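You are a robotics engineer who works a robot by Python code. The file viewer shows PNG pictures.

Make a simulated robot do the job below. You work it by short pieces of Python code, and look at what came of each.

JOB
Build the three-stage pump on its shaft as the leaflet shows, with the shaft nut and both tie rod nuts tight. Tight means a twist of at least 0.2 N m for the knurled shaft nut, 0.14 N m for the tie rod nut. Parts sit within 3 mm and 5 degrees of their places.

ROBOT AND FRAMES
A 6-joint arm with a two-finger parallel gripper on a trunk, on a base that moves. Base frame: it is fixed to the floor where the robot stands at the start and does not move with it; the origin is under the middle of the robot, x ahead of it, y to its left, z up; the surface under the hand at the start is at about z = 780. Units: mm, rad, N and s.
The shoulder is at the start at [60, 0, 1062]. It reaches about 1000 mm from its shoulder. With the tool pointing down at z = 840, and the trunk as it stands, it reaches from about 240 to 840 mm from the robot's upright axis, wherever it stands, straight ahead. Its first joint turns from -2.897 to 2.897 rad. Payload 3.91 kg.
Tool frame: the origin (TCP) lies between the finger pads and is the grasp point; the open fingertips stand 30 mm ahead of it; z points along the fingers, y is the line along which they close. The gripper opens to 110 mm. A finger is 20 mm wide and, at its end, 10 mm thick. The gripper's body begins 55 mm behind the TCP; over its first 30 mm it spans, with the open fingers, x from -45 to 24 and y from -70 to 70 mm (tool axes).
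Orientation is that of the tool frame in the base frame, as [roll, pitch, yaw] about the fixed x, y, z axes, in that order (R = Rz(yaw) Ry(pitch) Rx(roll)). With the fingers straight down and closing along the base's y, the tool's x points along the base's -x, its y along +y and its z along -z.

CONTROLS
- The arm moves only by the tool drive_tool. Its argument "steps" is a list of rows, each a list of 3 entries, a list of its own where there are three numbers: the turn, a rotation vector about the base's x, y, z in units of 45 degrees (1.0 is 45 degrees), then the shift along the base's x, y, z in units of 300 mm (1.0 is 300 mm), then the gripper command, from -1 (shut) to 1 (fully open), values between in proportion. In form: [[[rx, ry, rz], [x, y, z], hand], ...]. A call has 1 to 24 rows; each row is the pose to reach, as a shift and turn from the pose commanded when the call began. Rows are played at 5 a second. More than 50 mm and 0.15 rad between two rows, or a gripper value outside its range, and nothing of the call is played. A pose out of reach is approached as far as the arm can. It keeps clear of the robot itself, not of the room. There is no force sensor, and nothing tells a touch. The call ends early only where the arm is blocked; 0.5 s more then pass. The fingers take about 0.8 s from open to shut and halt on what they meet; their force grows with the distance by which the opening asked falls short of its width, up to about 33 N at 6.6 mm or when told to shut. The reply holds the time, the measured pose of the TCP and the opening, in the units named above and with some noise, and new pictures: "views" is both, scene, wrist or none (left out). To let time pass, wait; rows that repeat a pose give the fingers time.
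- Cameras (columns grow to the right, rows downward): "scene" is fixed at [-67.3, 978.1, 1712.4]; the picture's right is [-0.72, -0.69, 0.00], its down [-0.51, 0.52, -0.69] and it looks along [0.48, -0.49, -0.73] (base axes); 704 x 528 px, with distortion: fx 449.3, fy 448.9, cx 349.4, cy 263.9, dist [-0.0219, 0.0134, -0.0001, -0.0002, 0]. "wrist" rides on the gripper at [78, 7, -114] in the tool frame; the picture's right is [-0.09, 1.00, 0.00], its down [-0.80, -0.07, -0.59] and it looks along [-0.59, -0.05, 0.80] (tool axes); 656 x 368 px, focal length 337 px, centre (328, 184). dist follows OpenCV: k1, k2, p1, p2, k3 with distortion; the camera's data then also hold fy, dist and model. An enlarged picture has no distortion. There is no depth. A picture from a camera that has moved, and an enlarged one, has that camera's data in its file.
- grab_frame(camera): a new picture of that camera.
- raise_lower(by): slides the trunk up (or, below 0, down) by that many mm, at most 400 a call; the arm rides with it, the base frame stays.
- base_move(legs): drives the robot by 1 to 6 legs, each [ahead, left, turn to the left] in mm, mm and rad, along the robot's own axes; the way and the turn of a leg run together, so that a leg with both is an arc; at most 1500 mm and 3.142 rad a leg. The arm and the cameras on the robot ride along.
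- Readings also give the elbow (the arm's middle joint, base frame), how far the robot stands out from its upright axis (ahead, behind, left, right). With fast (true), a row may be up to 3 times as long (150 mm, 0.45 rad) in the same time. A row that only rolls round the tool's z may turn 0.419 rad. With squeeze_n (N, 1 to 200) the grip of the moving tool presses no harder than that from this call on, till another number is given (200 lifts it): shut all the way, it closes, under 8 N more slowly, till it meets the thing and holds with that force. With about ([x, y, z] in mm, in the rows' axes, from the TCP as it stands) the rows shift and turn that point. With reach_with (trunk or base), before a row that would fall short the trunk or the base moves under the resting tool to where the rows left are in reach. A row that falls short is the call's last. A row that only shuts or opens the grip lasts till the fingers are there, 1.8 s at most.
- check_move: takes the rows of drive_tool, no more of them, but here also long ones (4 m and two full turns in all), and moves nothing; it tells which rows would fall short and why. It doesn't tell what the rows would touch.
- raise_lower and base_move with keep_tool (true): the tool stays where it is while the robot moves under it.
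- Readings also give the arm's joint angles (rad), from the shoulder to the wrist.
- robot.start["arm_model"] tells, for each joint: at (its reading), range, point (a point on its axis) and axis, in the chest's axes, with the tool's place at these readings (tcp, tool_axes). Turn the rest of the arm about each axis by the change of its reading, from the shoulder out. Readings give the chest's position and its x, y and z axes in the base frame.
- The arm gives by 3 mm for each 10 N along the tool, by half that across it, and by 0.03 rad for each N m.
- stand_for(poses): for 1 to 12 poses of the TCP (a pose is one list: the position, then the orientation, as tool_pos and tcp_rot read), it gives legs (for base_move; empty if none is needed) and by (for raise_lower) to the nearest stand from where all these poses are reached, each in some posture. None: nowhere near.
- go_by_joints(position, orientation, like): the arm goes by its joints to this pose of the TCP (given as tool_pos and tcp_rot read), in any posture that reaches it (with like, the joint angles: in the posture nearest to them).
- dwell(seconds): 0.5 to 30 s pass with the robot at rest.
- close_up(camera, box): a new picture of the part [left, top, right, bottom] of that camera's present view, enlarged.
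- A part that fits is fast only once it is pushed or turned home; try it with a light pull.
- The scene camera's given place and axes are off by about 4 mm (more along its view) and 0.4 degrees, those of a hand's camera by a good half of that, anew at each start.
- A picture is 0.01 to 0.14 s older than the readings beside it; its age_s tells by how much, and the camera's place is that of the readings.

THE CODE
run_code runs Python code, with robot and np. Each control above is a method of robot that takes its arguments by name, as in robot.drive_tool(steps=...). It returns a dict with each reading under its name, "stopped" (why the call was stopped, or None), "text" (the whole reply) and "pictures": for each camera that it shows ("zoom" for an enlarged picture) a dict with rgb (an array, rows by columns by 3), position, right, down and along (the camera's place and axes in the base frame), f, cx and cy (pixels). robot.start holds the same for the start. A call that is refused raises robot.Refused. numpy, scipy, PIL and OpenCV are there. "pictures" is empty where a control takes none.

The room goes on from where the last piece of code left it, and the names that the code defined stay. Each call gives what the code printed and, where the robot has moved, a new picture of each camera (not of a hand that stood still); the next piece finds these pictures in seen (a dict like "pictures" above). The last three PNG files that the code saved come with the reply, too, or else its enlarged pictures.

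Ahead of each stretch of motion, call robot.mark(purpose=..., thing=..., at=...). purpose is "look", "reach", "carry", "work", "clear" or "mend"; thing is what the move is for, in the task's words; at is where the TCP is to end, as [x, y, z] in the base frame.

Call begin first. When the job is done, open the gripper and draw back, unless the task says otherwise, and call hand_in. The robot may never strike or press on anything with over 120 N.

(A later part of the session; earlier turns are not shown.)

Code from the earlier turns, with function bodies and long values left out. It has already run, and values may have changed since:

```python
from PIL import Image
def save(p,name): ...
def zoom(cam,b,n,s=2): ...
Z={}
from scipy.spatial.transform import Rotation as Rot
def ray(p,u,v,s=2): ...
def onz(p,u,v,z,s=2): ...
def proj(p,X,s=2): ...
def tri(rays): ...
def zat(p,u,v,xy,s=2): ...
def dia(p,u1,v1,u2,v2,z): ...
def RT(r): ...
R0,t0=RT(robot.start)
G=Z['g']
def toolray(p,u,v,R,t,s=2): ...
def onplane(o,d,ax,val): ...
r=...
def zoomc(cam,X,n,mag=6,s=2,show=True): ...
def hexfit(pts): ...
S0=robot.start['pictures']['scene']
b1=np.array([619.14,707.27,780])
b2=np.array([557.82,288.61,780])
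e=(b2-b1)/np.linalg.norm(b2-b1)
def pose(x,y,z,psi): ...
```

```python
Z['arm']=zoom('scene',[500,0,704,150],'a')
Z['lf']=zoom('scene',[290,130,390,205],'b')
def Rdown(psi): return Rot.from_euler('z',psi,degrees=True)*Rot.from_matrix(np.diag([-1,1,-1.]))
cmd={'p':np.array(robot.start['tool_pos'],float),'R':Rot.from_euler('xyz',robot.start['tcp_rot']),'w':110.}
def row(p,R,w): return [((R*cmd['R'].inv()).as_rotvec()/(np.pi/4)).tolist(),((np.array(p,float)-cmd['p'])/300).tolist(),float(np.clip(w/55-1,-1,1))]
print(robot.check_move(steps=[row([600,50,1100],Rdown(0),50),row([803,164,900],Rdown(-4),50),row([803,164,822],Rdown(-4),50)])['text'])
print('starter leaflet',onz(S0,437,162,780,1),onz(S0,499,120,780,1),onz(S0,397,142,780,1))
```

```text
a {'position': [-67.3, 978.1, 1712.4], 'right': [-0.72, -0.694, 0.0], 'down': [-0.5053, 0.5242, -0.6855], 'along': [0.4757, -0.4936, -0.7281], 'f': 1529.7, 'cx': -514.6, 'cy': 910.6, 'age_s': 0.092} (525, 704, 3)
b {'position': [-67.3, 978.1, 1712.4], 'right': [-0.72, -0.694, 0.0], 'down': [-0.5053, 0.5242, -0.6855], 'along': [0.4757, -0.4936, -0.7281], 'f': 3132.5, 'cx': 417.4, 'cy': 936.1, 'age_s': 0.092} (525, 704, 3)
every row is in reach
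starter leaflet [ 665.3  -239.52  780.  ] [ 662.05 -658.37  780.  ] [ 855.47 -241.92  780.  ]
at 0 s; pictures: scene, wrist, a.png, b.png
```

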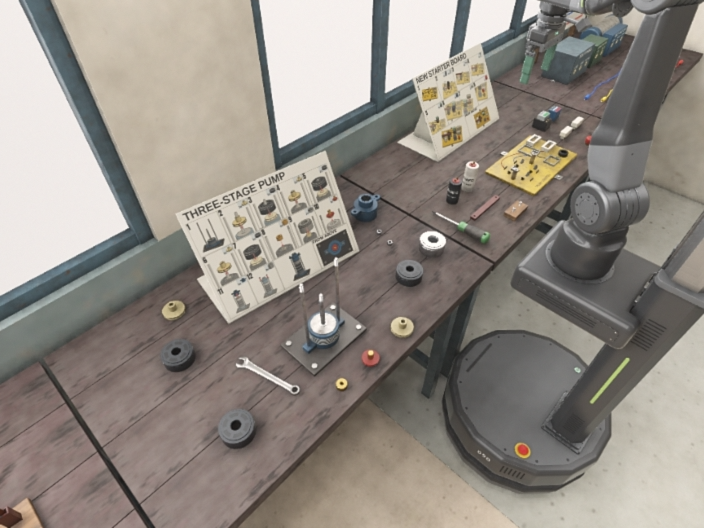

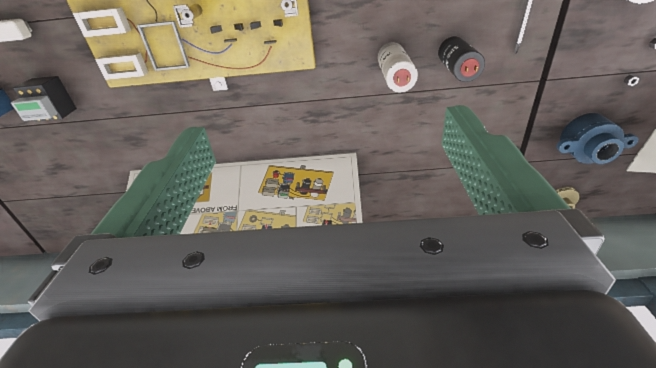

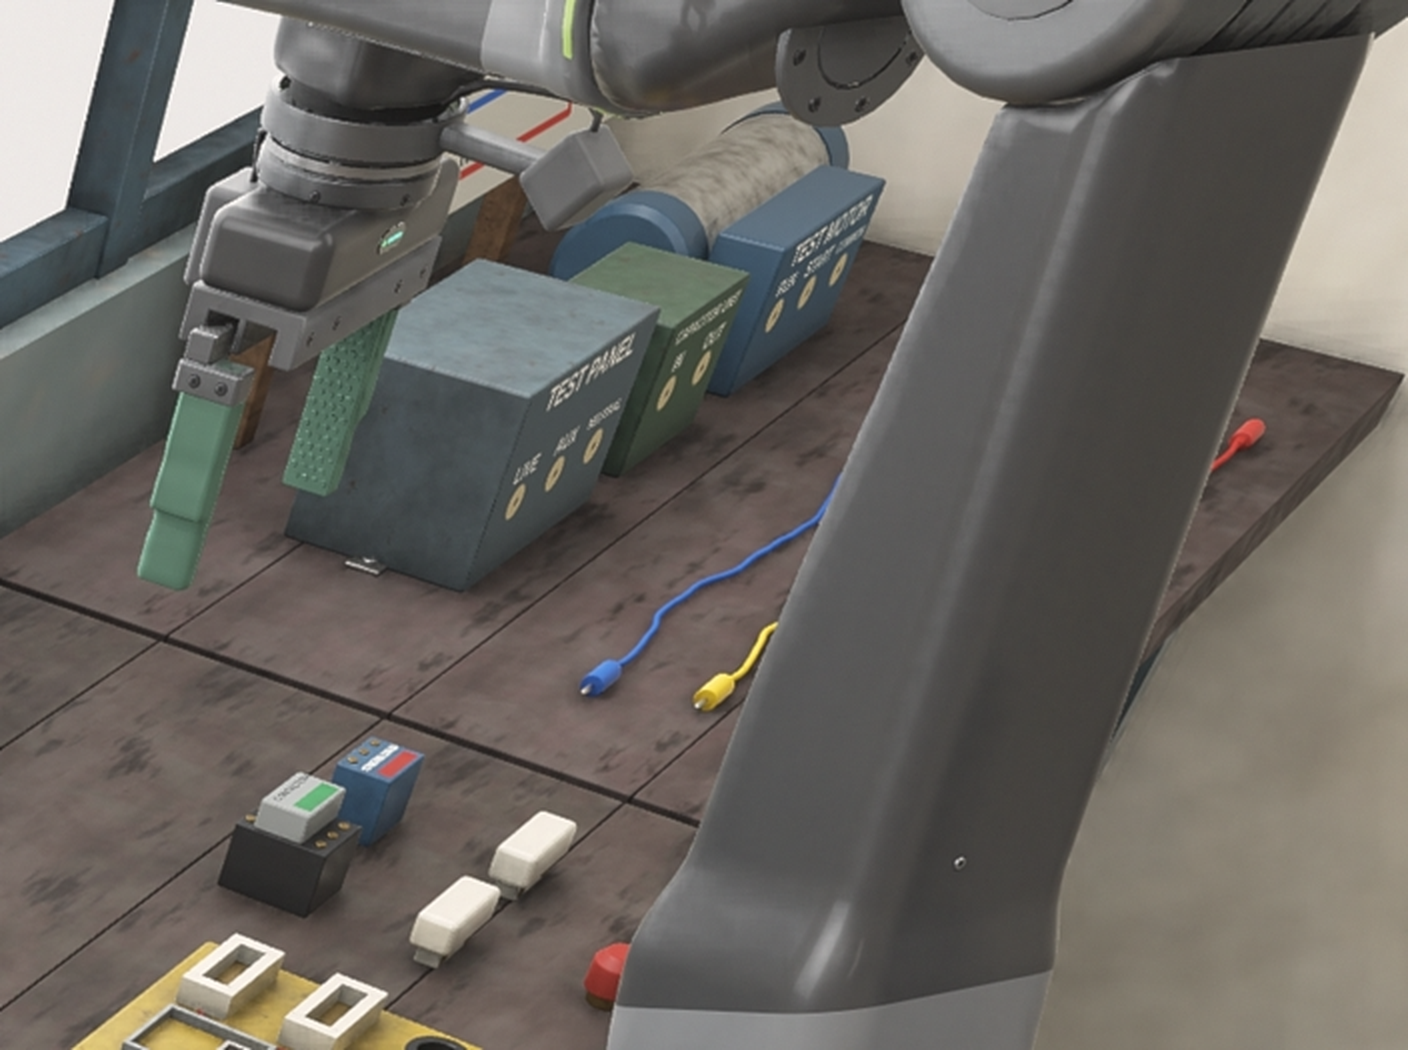

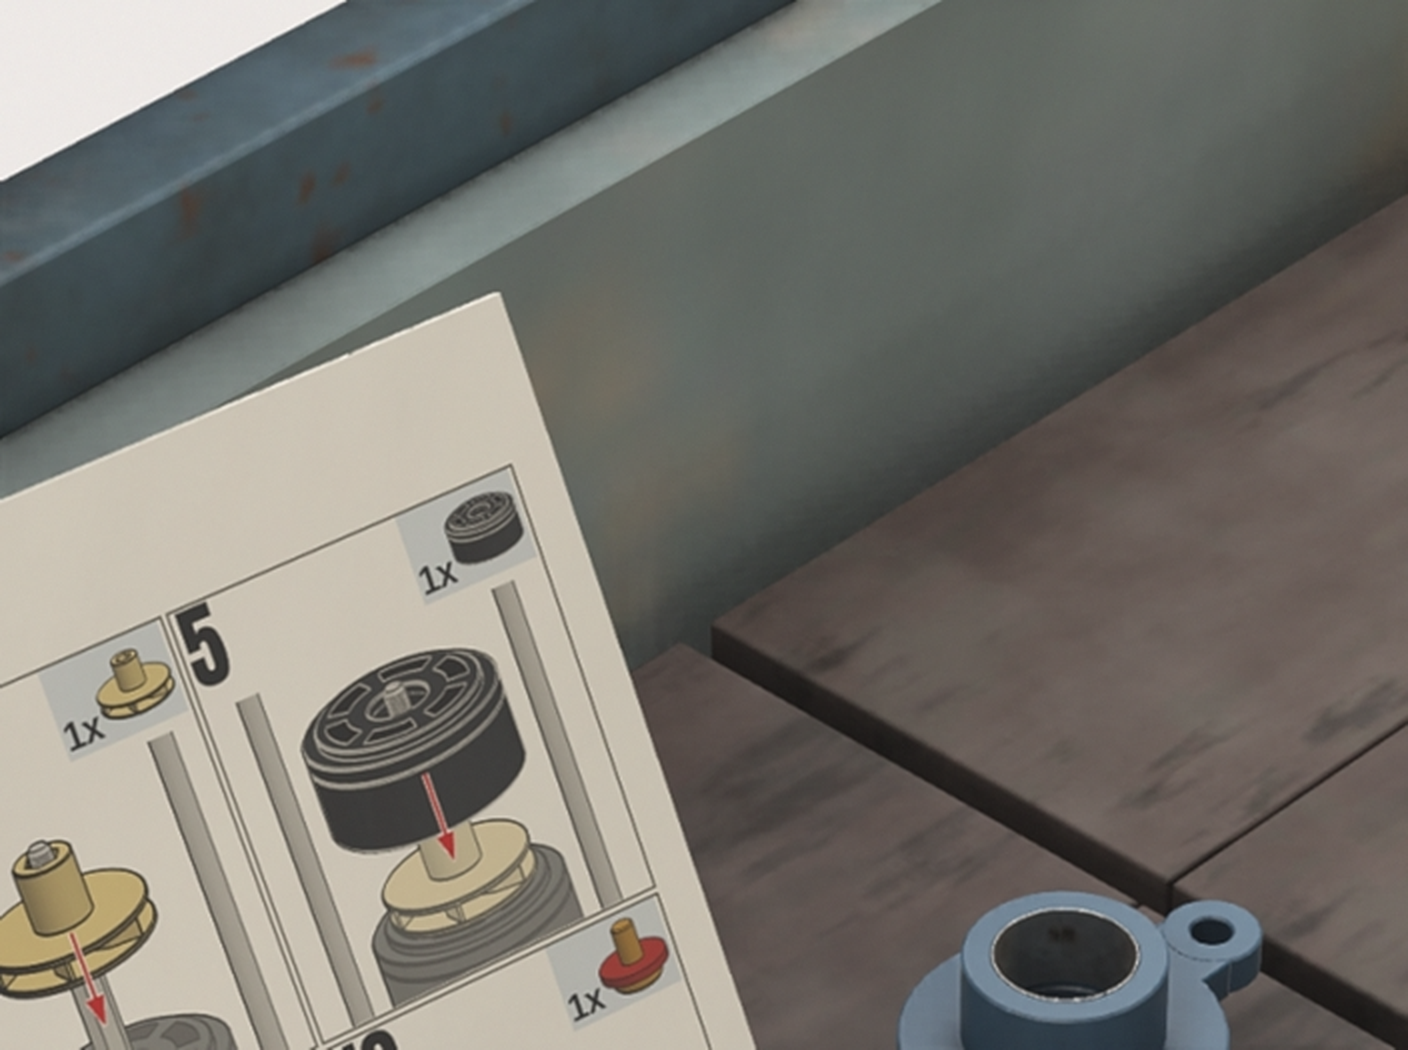

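```python
from scipy.spatial.transform import Slerp
LOG=[]
last={'r':robot.start}
def psi_of(R): 
    M=(R*Rot.from_matrix(np.diag([-1,1,-1.])).inv()).as_matrix(); return np.degrees(np.arctan2(M[1,0],M[0,0]))
def play(poses,views='none',**kw):
    # poses: list of (p,R,w) absolute commanded poses
    r=None
    for i in range(0,len(poses),24):
        ch=poses[i:i+24]
        r=robot.drive_tool(steps=[row(*q) for q in ch],views=views if i+24>=len(poses) else 'none',**kw)
        last['r']=r
        cmd['p'],cmd['R'],cmd['w']=np.array(ch[-1][0],float),ch[-1][1],ch[-1][2]
        if r['stopped']:
            print('STOPPED',r['stopped'],r['text']); break
    LOG.append(r); return r
def plan(wps,blend=40,vend=None,acc=16):
    # wps: list of dict(p,psi|R,w,v): rounded polyline, speed v (mm per row) per leg, eased
    P=[cmd['p']];Rs=[cmd['R']];W=[cmd['w']];V=[]
    for q in wps:
        P.append(np.array(q.get('p',P[-1]),float)); Rs.append(q['R'] if 'R' in q else (Rdown(q['psi']) if 'psi' in q else Rs[-1])); W.append(q.get('w',W[-1])); V.append(q.get('v',46))
    n=len(V); L=[np.linalg.norm(P[i+1]-P[i]) for i in range(n)]
    def lin(u):
        i=min(int(u),n-1); return P[i]+(u-i)*(P[i+1]-P[i])
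    us=np.linspace(0,n,400*n+1); X=np.array([lin(u) for u in us])
    for k in range(1,n):
        b=min(wps[k-1].get('b',blend),L[k-1]*.5,L[k]*.5)
        if b<=0.01: continue
        u0=k-b/L[k-1];u1=k+b/L[k];A=lin(u0);B=lin(u1)
        m=(us>=u0)&(us<=u1); uu=us[m]
        t=np.where(uu<k,.5*(uu-u0)/(k-u0),.5+.5*(uu-k)/(u1-k))[:,None]
        X[m]=(1-t)**2*A+2*t*(1-t)*P[k]+t**2*B
    RR=Slerp(np.arange(n+1),Rot.concatenate(Rs))(us); WW=np.interp(us,np.arange(n+1),W)
    ds=np.linalg.norm(np.diff(X,axis=0),axis=1); da=(RR[1:]*RR[:-1].inv()).magnitude()
    vv=np.array([V[min(int(u),n-1)] for u in us[:-1]],float)
    de=np.maximum(np.maximum(ds,da*46/0.14),1e-6)
    vmax=np.minimum(np.where(ds>1e-9,vv*de/np.maximum(ds,1e-9),46),46)
    v=vmax.copy(); pv=6.
    for i in range(len(v)): pv=v[i]=min(v[i],np.sqrt(pv**2+2*acc*de[i]))
    pv=4.
    for i in range(len(v)-1,-1,-1): pv=v[i]=min(v[i],np.sqrt(pv**2+2*acc*de[i]))
    T=np.concatenate([[0],np.cumsum(de/v)]); N=max(1,int(np.ceil(T[-1])))
    out=[]
    sl=Slerp(np.arange(n+1),Rot.concatenate(Rs))
    for t in np.linspace(0,T[-1],N+1)[1:]:
        u=float(np.interp(t,T,us)); out.append((np.array([np.interp(u,us,X[:,j]) for j in range(3)]),sl(min(u,n)),float(np.interp(u,us,WW))))
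    return out
def state(r=None):
    r=r or last['r']; R=Rot.from_euler('xyz',r['tcp_rot'])
    print('t',r['clock'],'pos',r['tool_pos'],'err',np.array(r['tool_pos'])-cmd['p'],'psi %.2f'%psi_of(R),'roterr(mrad)',(R*cmd['R'].inv()).as_rotvec()*1000,'w',r['grip_width'],'J',r['joint angles'],'base',r['robot x, y, heading'],'chest',r['chest position'])
def go(wps,views='none',blend=40,**kw):
    ps=plan(wps,blend); r=play(ps,views,**kw); print(len(ps),'rows'); state(r); return r
ps=plan([dict(p=[803,164,905],psi=-4,w=50)])
print(len(ps),robot.check_move(steps=[row(*q) for q in ps])['text'])
robot.mark(purpose='reach',thing='impeller',at=[803,164,822])
r=go([dict(p=[803,164,905],psi=-4,w=50)],views='both')
print(r['text'])
```

```text
17 every row is in reach
17 rows
t 4.5 pos [802.1, 164.8, 903.2] err [-0.9  0.8 -1.8] psi -4.04 roterr(mrad) [ 1.01  5.94 -0.78] w 50.0 J [-0.305, 1.342, 0.0, 0.37, 0.003, 1.433, 0.375] base [-1.9, -1.4, -0.001] chest [2.8, 0.8, 1064.7]
clock: 4.5
tool_pos: [802.1, 164.8, 903.2]
tcp_rot: [3.141, -0.006, 3.071]
grip_width: 50.0
joint angles: [-0.305, 1.342, 0.0, 0.37, 0.003, 1.433, 0.375]
elbow: [448.4, 121.1, 1206.1]
joints allow a turn about the tool's z of: [2.618, -3.316]
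trunk travel left (down, up): [-477.0, 63.0]
robot x, y, heading: [-1.9, -1.4, -0.001]
stands out: [850.0, 280.0, 280.0, 280.0]
chest position: [2.8, 0.8, 1064.7]
chest axes: [[1.0, 0.0, -0.0022], [0.0, 1.0, -0.0008], [0.0022, 0.0008, 1.0]]
at 4 s; pictures: scene, wrist
```

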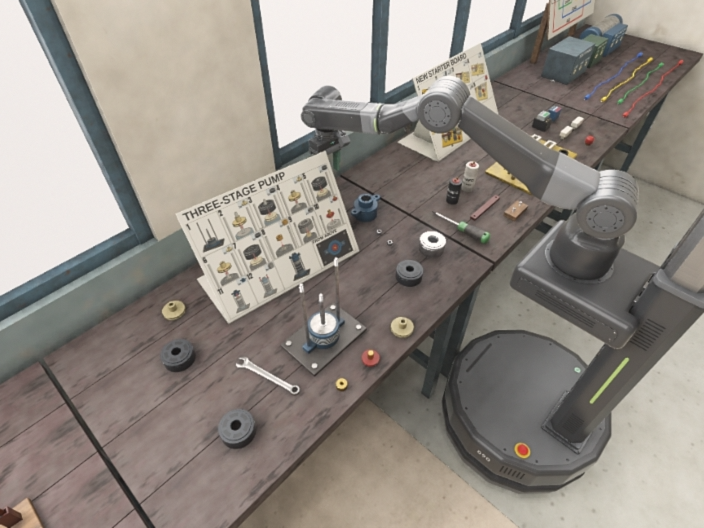

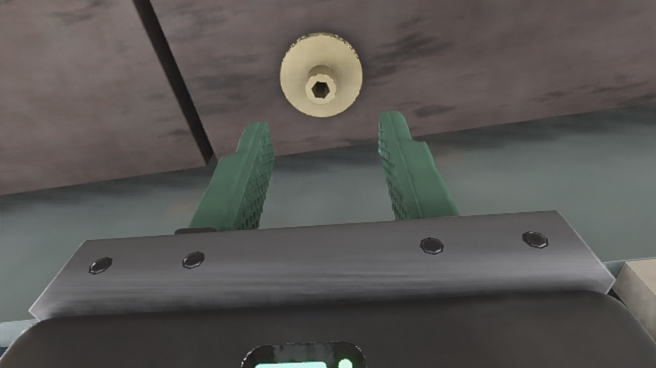

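```python
Z['i3b']=zoomc('wrist',[803,164,798],'a',mag=3.5)
Z['f50']=zoom('wrist',[220,80,450,180],'b')
Z['arm2']=zoom('scene',[270,60,450,195],'c')
```

```text
b {'position': [726.3, 178.1, 1018.4], 'right': [0.1561, 0.9878, -0.0005], 'down': [0.7982, -0.1259, 0.5892], 'along': [0.5818, -0.0923, -0.808], 'f': 960.0, 'cx': 308.0, 'cy': 338.0, 'age_s': 0.028} (368, 656, 3)
c {'position': [-67.3, 978.1, 1712.4], 'right': [-0.72, -0.694, 0.0], 'down': [-0.5053, 0.5242, -0.6855], 'along': [0.4757, -0.4936, -0.7281], 'f': 1732.7, 'cx': 310.6, 'cy': 790.7, 'age_s': 0.073} (525, 704, 3)
at 4 s; pictures: a.png, b.png, c.png
```

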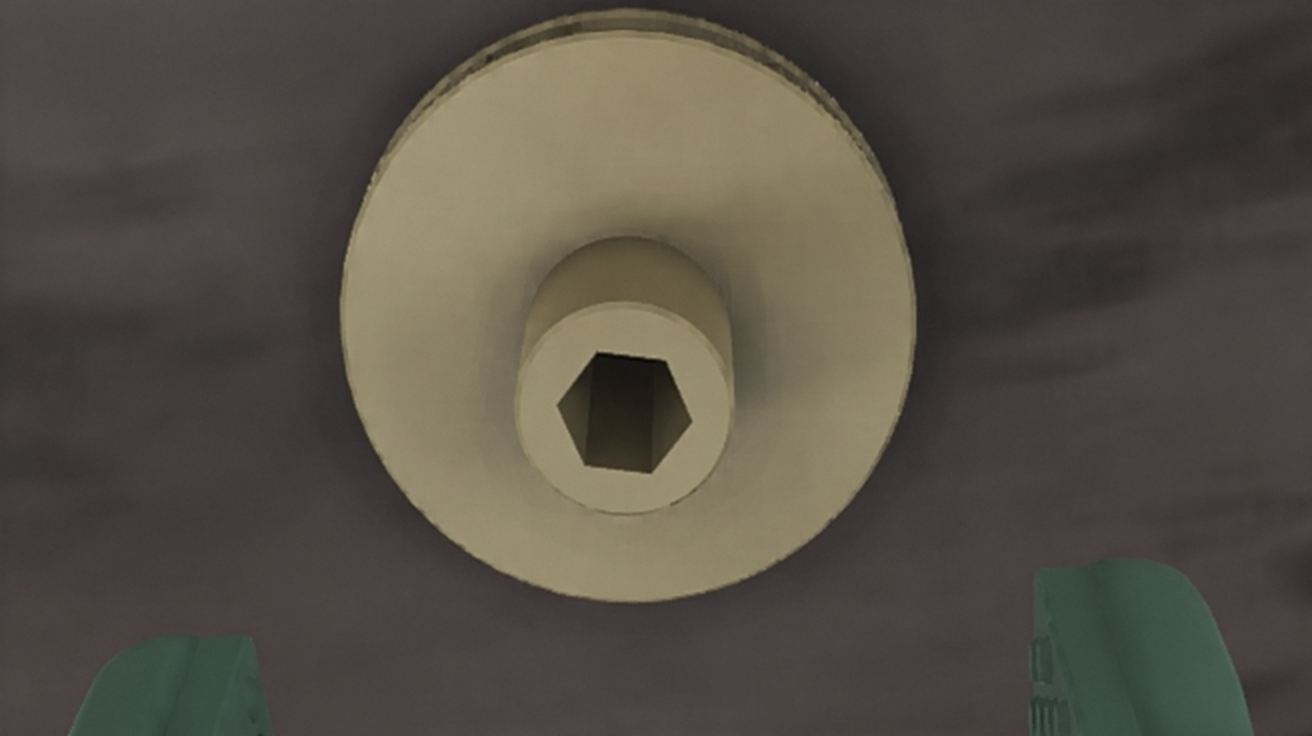

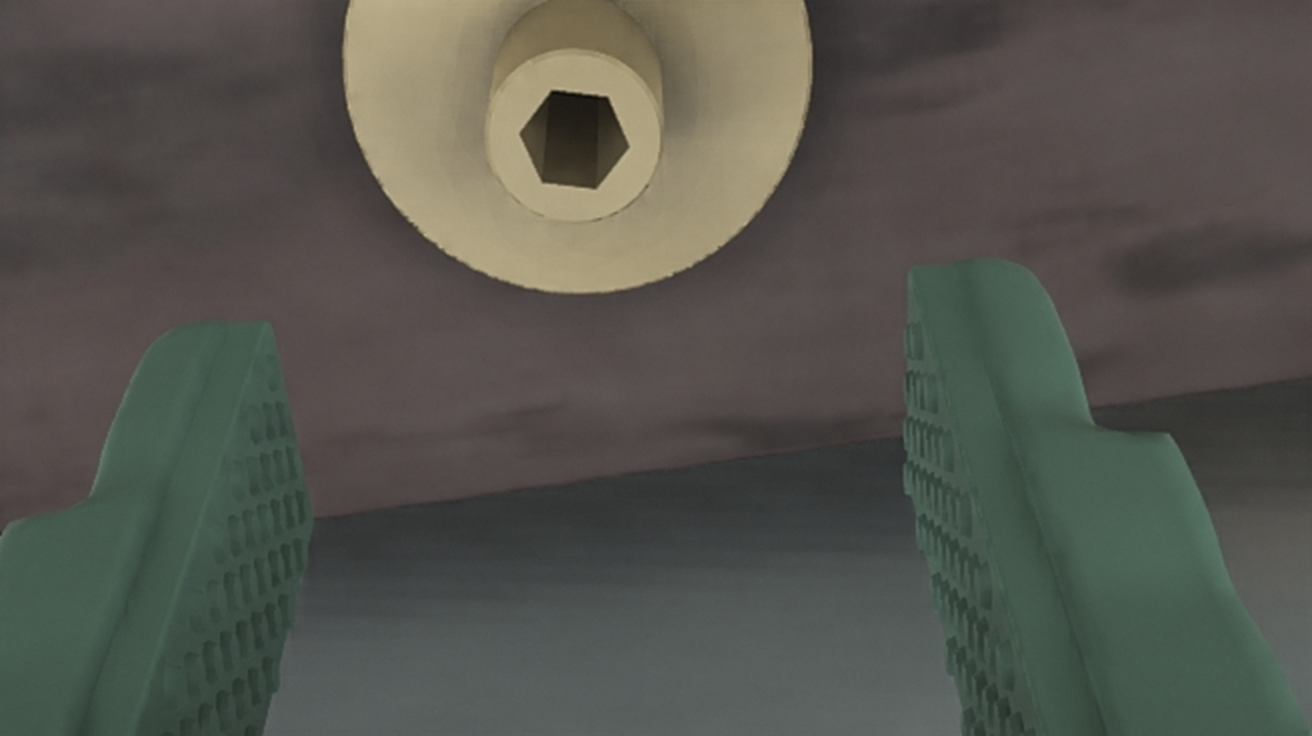

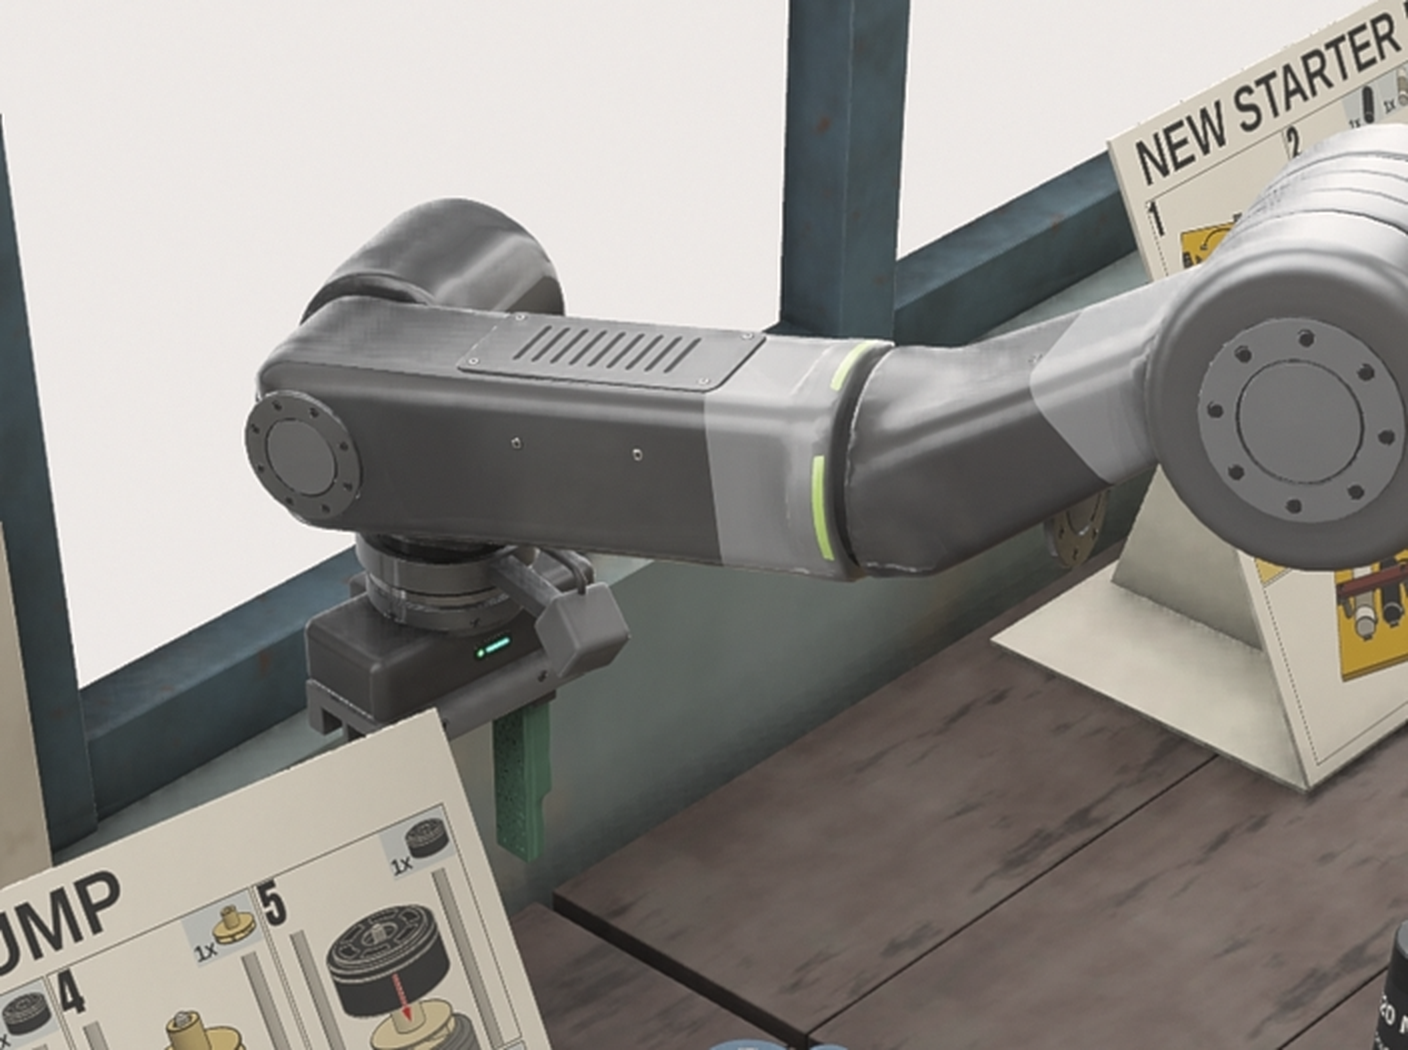

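```python
R1,t1=RT(r)
F=Z['f50']
print(proj(F,[t1+R1@np.array(x) for x in [(10,-25,30),(-10,-25,30),(10,25,30),(-10,25,30)]]))
print(proj(Z['w'],[t0+R0@np.array(x) for x in [(10,55,30),(-10,55,30)]]))
print('cam in tool',R1.T@(F['position']-t1),R0.T@(Z['w']['position']-t0))
print(np.round(R1.T@np.array([F['right'],F['down'],F['along']]).T,4).tolist())
print(np.round(R0.T@np.array([Z['w'][k] for k in('right','down','along')]).T,4).tolist())
hv=[(597,351),(666,360),(692,421),(652,474),(585,465),(557,405)]
for z in (806,808,810):
    print(z,hexfit([onz(Z['i3b'],u,v,z) for u,v in hv]),dia(Z['i3b'],515,408,734,410,z-.5),dia(Z['i3b'],340,315,916,315,z-20))
print(tri([ray(Z['i3b'],*hv[2]),ray(Z['i3'],714,398)]),tri([ray(Z['i3b'],*hv[1]),ray(Z['i3'],679,393)]))
print('table edge',onz(F,313,519,780),onz(F,1300,378,780))
```

```text
[[288.22 314.03]
 [330.57 520.63]
 [898.53 265.42]
 [898.33 478.64]]
[[448.1  197.48]
 [428.57 353.37]]
cam in tool [  77.24    7.99 -114.73] [  77.6     7.47 -113.71]
[[-0.086, -0.8015, -0.5917], [0.9963, -0.0689, -0.0515], [0.0006, -0.5941, 0.8044]]
[[-0.0878, -0.8015, -0.5913], [0.9962, -0.0715, -0.051], [-0.0014, -0.5936, 0.8048]]
806 (array([803.9 , 160.93]), np.float64(6.31), np.float64(13.9), np.float64(0.07)) 20.320996449053528 56.971599852625815
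808 (array([803.17, 161.1 ]), np.float64(6.25), np.float64(13.9), np.float64(0.07)) 20.13009934760636 56.48131069726757
810 (array([802.44, 161.26]), np.float64(6.2), np.float64(13.9), np.float64(0.07)) 19.93920224615915 55.991021541909355
(array([802.74, 168.25, 807.76]), [2.37, 2.37]) (array([800.35, 165.16, 805.12]), [0.54, 0.54])
table edge [863.19 111.8  780.  ] [862.29 252.   780.  ]
at 4 s; pictures: none, as the robot has not moved
```

```python
robot.mark(purpose='reach',thing='impeller',at=[799,161,828])
ps=plan([dict(p=[800,160.7,850],w=38,v=30,b=10),dict(p=[800,160.7,829.5],w=36,v=12)])
r=play(ps); state(r)
Z['i3c']=zoomc('wrist',[803,161,800],'a',mag=2.5)
hv0=None
```

```text
t 6.3 pos [797.9, 162.5, 828.0] err [-2.1  1.8 -1.5] psi -4.04 roterr(mrad) [-4.44  2.32 -0.77] w 40.4 J [-0.304, 1.419, 0.0, 0.421, -0.003, 1.302, 0.374] base [-1.9, -1.4, -0.001] chest [2.9, 0.9, 1064.7]
at 6 s; pictures: scene, wrist, a.png
```

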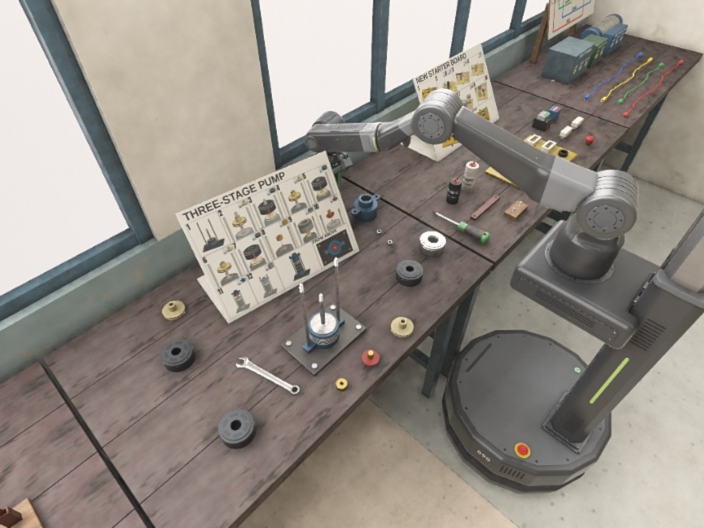

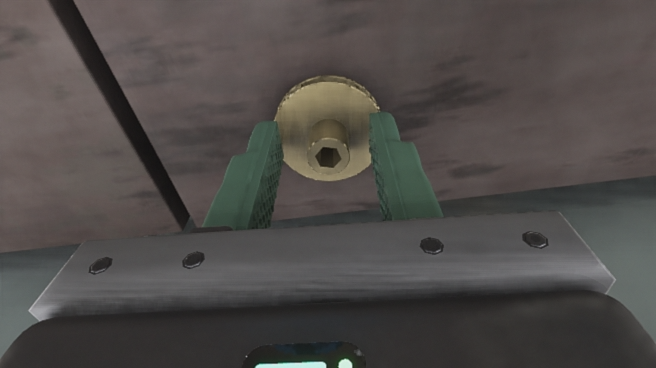

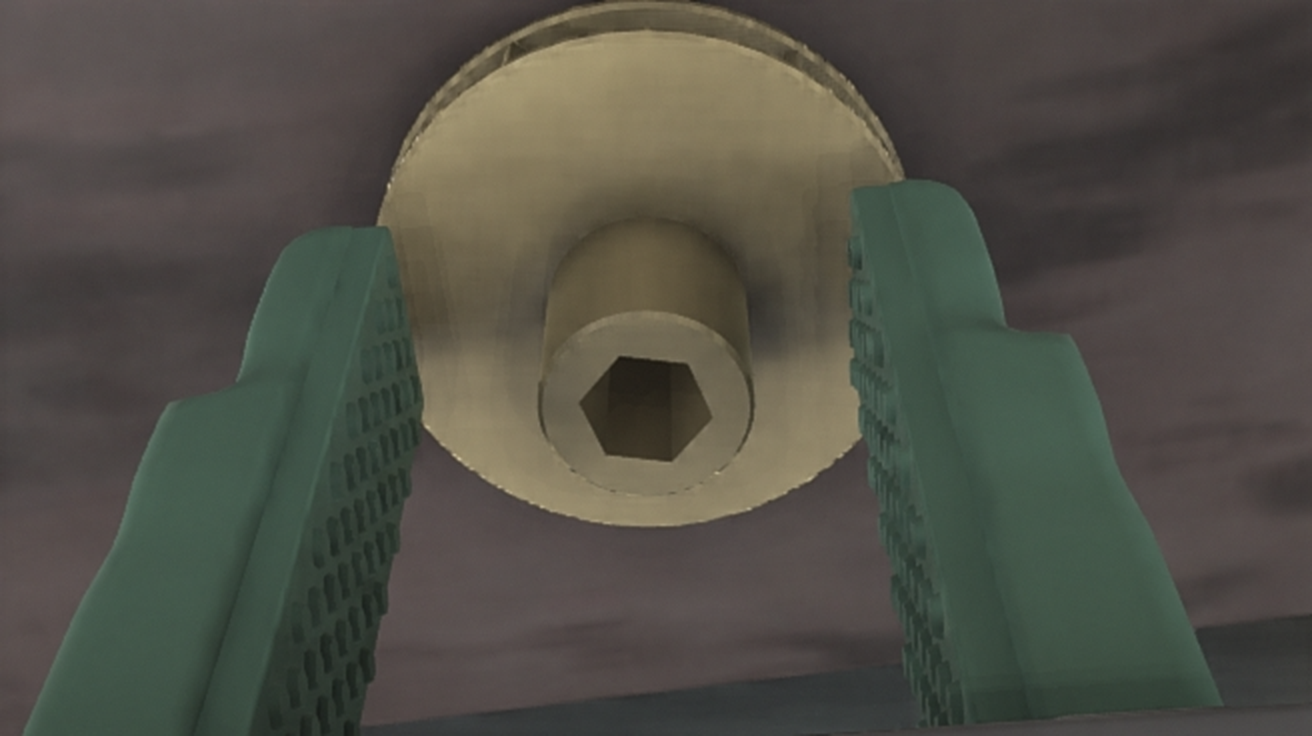

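```python
# nominal wrist camera in the tool frame
WC_R=Rot.from_matrix(np.array([[-0.0869,-0.8015,-0.5915],[0.9962,-0.0702,-0.0512],[0,-0.5938,0.8046]])).as_matrix(); WC_t=np.array([77.5,7.4,-114.2])
def intool(p):
    q=dict(p); q['position']=WC_t; q['right'],q['down'],q['along']=WC_R.T; return q
def toolpose_from(p):
    M=np.array([p['right'],p['down'],p['along']]).T; R=Rot.from_matrix(M@WC_R.T); return R,np.array(p['position'])-R.apply(WC_t)
hv2=[(619,356),(686,363),(713,416),(671,462),(606,456),(579,404)]
for a,b in zip(hv,hv2): print(tri([ray(Z['i3b'],*a),ray(Z['i3c'],*b)]))
q=intool(Z['i3c'])
for z in (17,19,21): print(z,hexfit([onz(q,u,v,z) for u,v in hv2]),dia(q,538,400,754,402,z+.5))
print(toolpose_from(Z['i3c'])[1],toolpose_from(Z['i3b'])[1],toolpose_from(seen['wrist'])[1])
```

```text
(array([797.74, 158.87, 805.9 ]), [0.54, 0.54])
(array([799.85, 164.86, 805.12]), [0.58, 0.58])
(array([805.87, 166.47, 805.31]), [0.46, 0.46])
(array([810.17, 161.89, 805.77]), [0.56, 0.56])
(array([807.88, 155.93, 806.8 ]), [0.55, 0.55])
(array([801.84, 154.4 , 806.66]), [0.55, 0.55])
17 (array([-3.96,  0.4 ]), np.float64(6.18), np.float64(41.5), np.float64(0.09)) 19.78098155853518
19 (array([-5.2 ,  0.29]), np.float64(6.27), np.float64(41.5), np.float64(0.1)) 20.081376115232757
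21 (array([-6.45,  0.18]), np.float64(6.37), np.float64(41.5), np.float64(0.1)) 20.381770671930326
[797.4  160.23 827.  ] [802.43 165.34 903.75] [797.4  160.23 827.  ]
at 6 s; pictures: none, as the robot has not moved
```

```python
def grip(w,**kw):
    r=play([(cmd['p'].copy(),cmd['R'],w)],**kw); print('grip',r['grip_width'],'t',r['clock']); return r
r=grip(0)
if 15<r['grip_width']<22:
    robot.mark(purpose='carry',thing='impeller',at=[412,570,910])
    wps=[dict(p=[790,158,900],v=30,b=35),dict(p=[640,90,1020],psi=35,b=100),dict(p=[424,34,1105],psi=102.5)]
    ps=plan(wps); print(robot.check_move(steps=[row(*q) for q in ps[:24]])['text'])
    r=go(wps,views='both')
    Z['h1']=zoomc('wrist',np.array(r['tool_pos'])+[0,0,-25],'a',mag=2.5)
```

```text
grip 18.4 t 7.5
every row is in reach
18 rows
t 12.2 pos [423.2, 33.9, 1103.5] err [-0.8 -0.1 -1.5] psi 102.42 roterr(mrad) [ 0.63  1.77 -1.37] w 18.4 J [-0.278, 0.223, 0.0, 1.749, 0.0, 1.171, -1.51] base [-1.9, -1.4, -0.001] chest [0.1, 0.6, 1064.8]
at 12 s; pictures: scene, wrist, a.png
```

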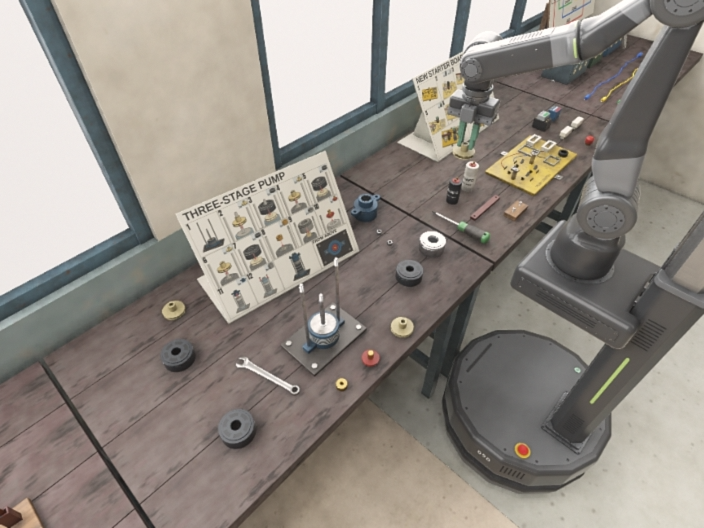

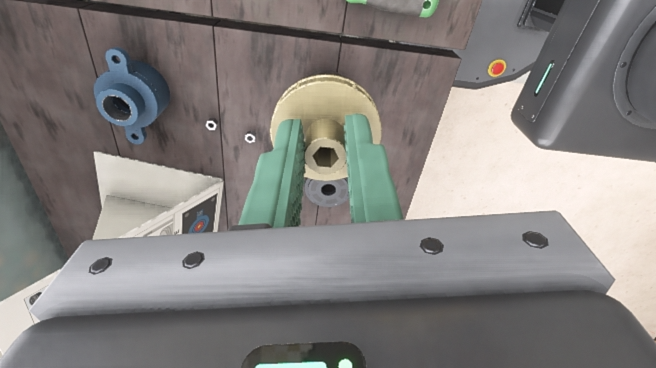

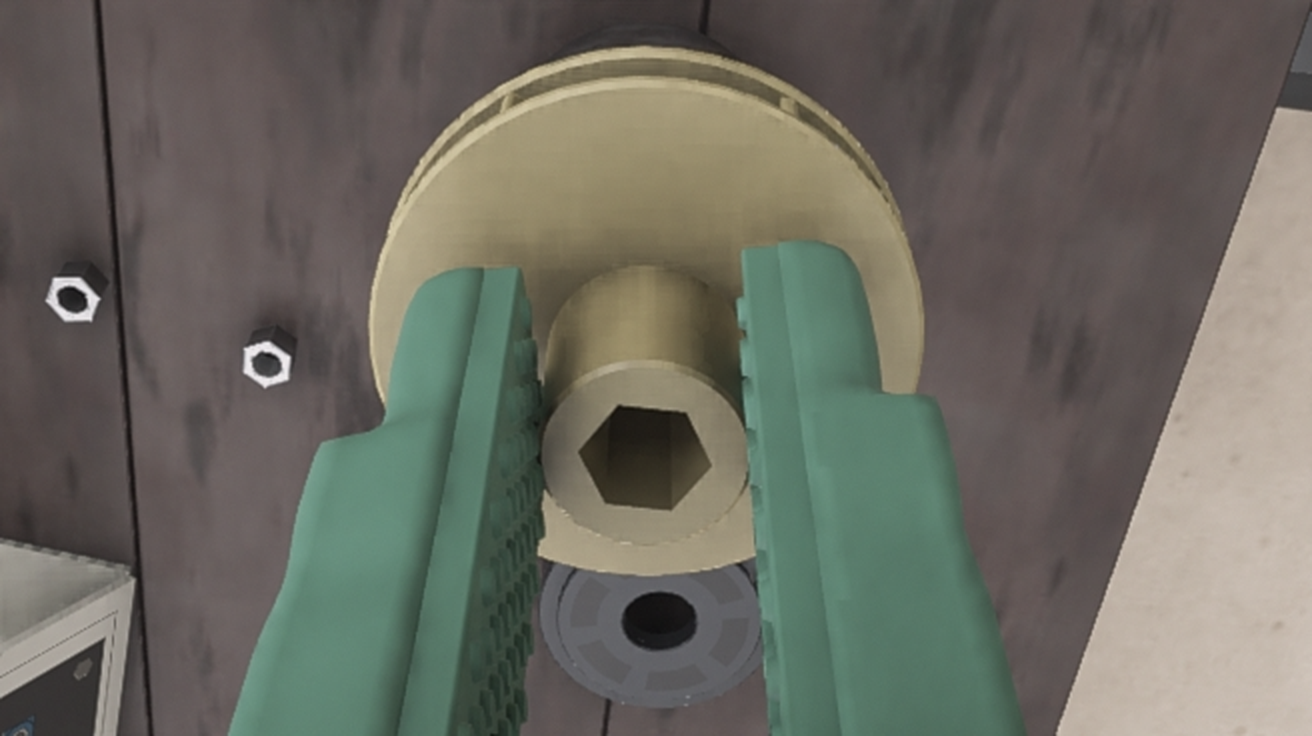

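```python
Z['headB']=zoomc('wrist',[655,154,820],'a',mag=3)
Z['nutsB']=zoomc('wrist',[537,200,790],'b',mag=6,show=False)
Z['handB']=zoomc('scene',np.array(r['tool_pos'])+[0,0,30],'b',mag=5)
rB=r
robot.mark(purpose='carry',thing='impeller',at=[412,570,910])
r=robot.base_move(legs=[[-10,540,0]]); last['r']=r; print(r['text'])
```

```text
clock: 15.5
tool_pos: [410.7, 584.3, 1100.4]
tcp_rot: [3.14, 0.001, -1.354]
grip_width: 18.4
joint angles: [-0.278, 0.222, 0.0, 1.749, 0.0, 1.171, -1.51]
elbow: [92.8, 561.9, 1492.3]
trunk travel left (down, up): [-477.0, 63.0]
robot x, y, heading: [-11.3, 547.5, 0.009]
stands out: [482.0, 280.0, 280.0, 280.0]
chest position: [-9.9, 548.9, 1062.9]
chest axes: [[1.0, 0.0015, -0.0004], [-0.0015, 1.0, 0.0001], [0.0004, -0.0001, 1.0]]
at 16 s; pictures: scene, wrist, a.png, b.png
```

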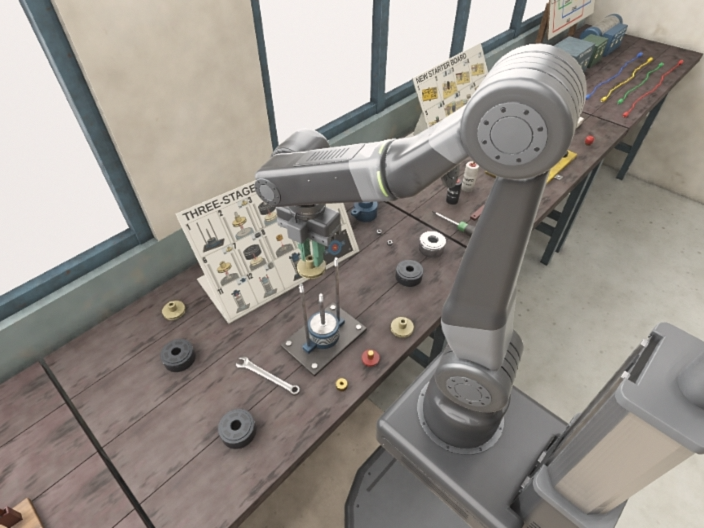

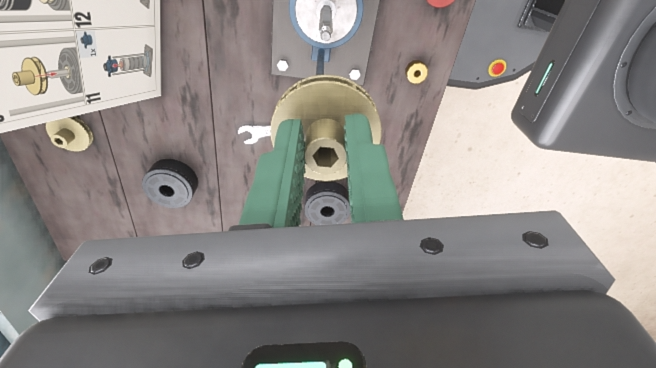

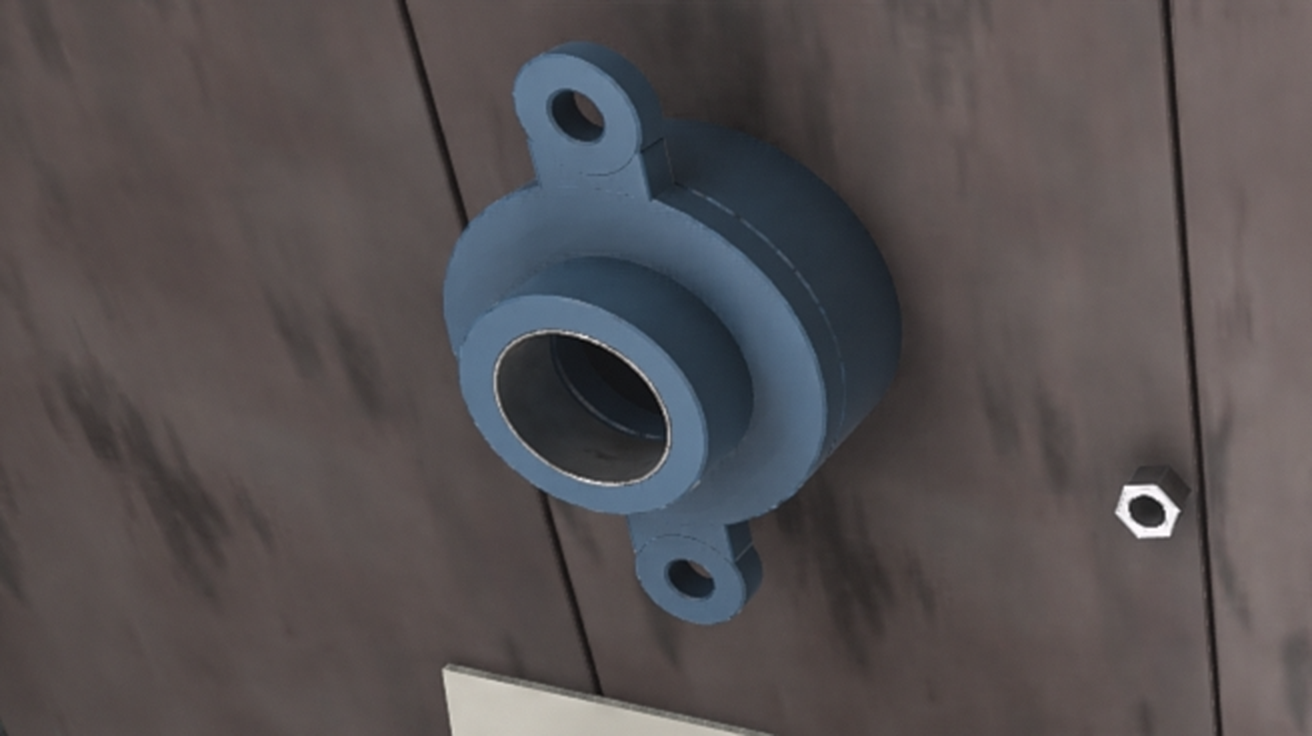

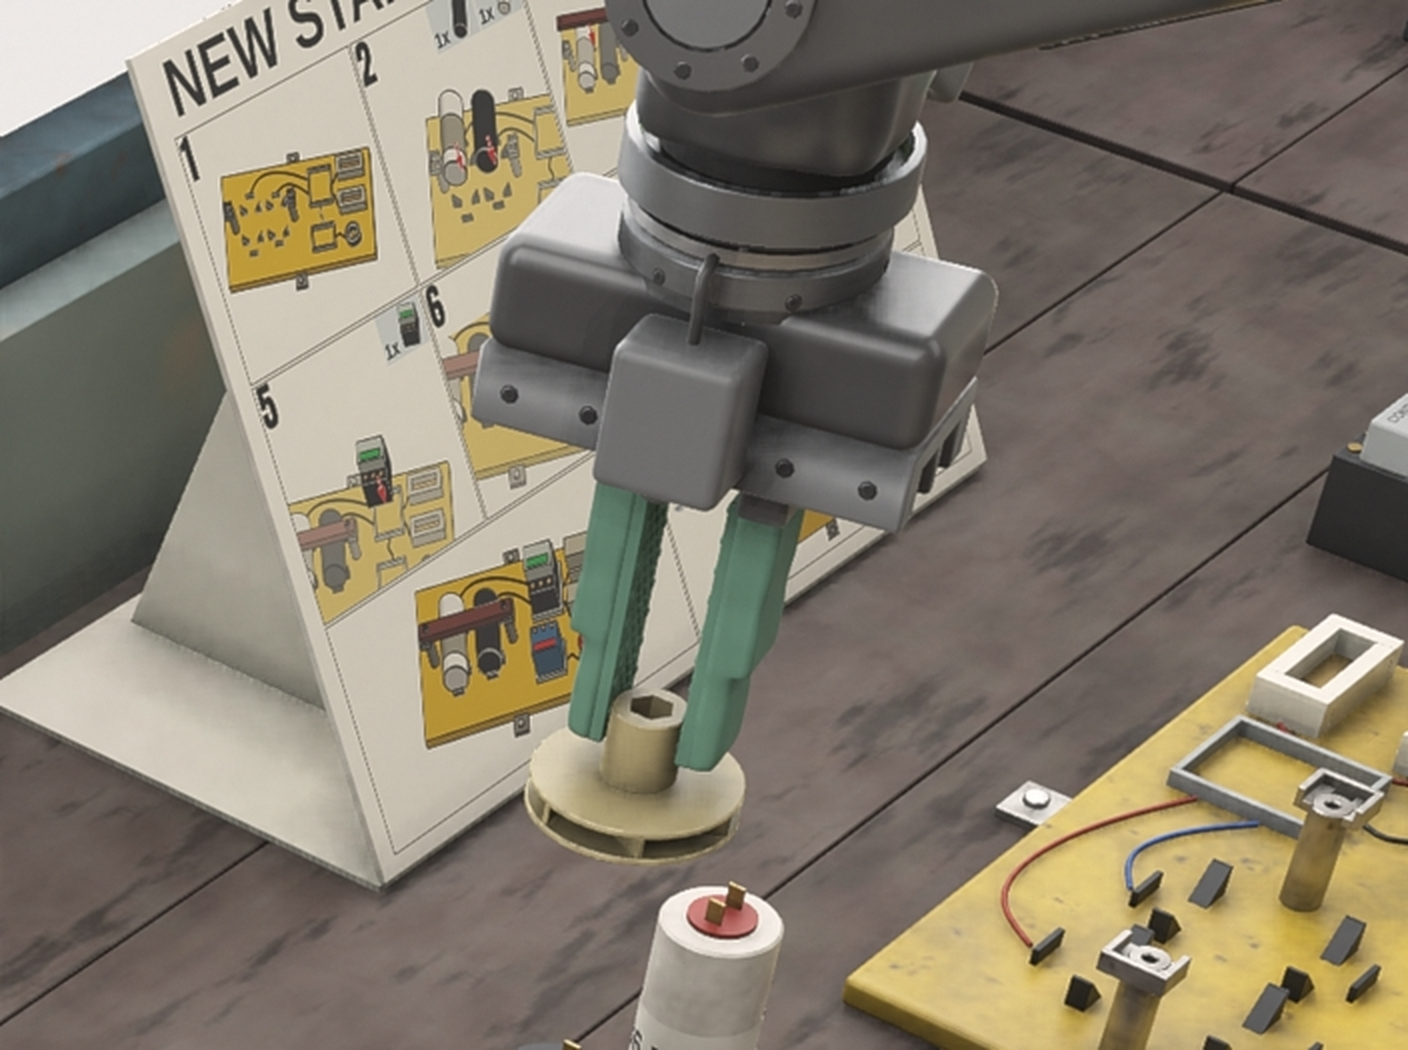

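```python
rC=r
Z['pC']=zoom('wrist',[245,0,405,90],'a')
Z['hC']=zoom('wrist',[245,68,405,190],'b')
Z['sC']=zoom('scene',[262,235,382,325],'c')
print(toolpose_from(Z['pC'])[1],psi_of(toolpose_from(Z['pC'])[0]),toolpose_from(Z['h1'])[1],psi_of(toolpose_from(Z['h1'])[0]))
```

```text
a {'position': [420.8, 506.4, 1214.1], 'right': [-0.9916, -0.1292, 0.0024], 'down': [-0.1024, 0.7979, 0.594], 'along': [-0.0787, 0.5888, -0.8044], 'f': 1376.3, 'cx': 340.3, 'cy': 752.4, 'age_s': 0.041} (368, 656, 3)
b {'position': [420.8, 506.4, 1214.1], 'right': [-0.9916, -0.1292, 0.0024], 'down': [-0.1024, 0.7979, 0.594], 'along': [-0.0787, 0.5888, -0.8044], 'f': 1015.3, 'cx': 337.0, 'cy': 349.9, 'age_s': 0.041} (368, 656, 3)
c {'position': [-67.3, 978.1, 1712.4], 'right': [-0.72, -0.694, 0.0], 'down': [-0.5053, 0.5242, -0.6855], 'along': [0.4757, -0.4936, -0.7281], 'f': 2615.6, 'cx': 511.5, 'cy': 168.3, 'age_s': 0.119} (525, 704, 3)
[ 411.12  583.68 1099.92] 102.40637282112606 [ 423.58   35.81 1102.34] 102.35005149673682
at 16 s; pictures: a.png, b.png, c.png
```

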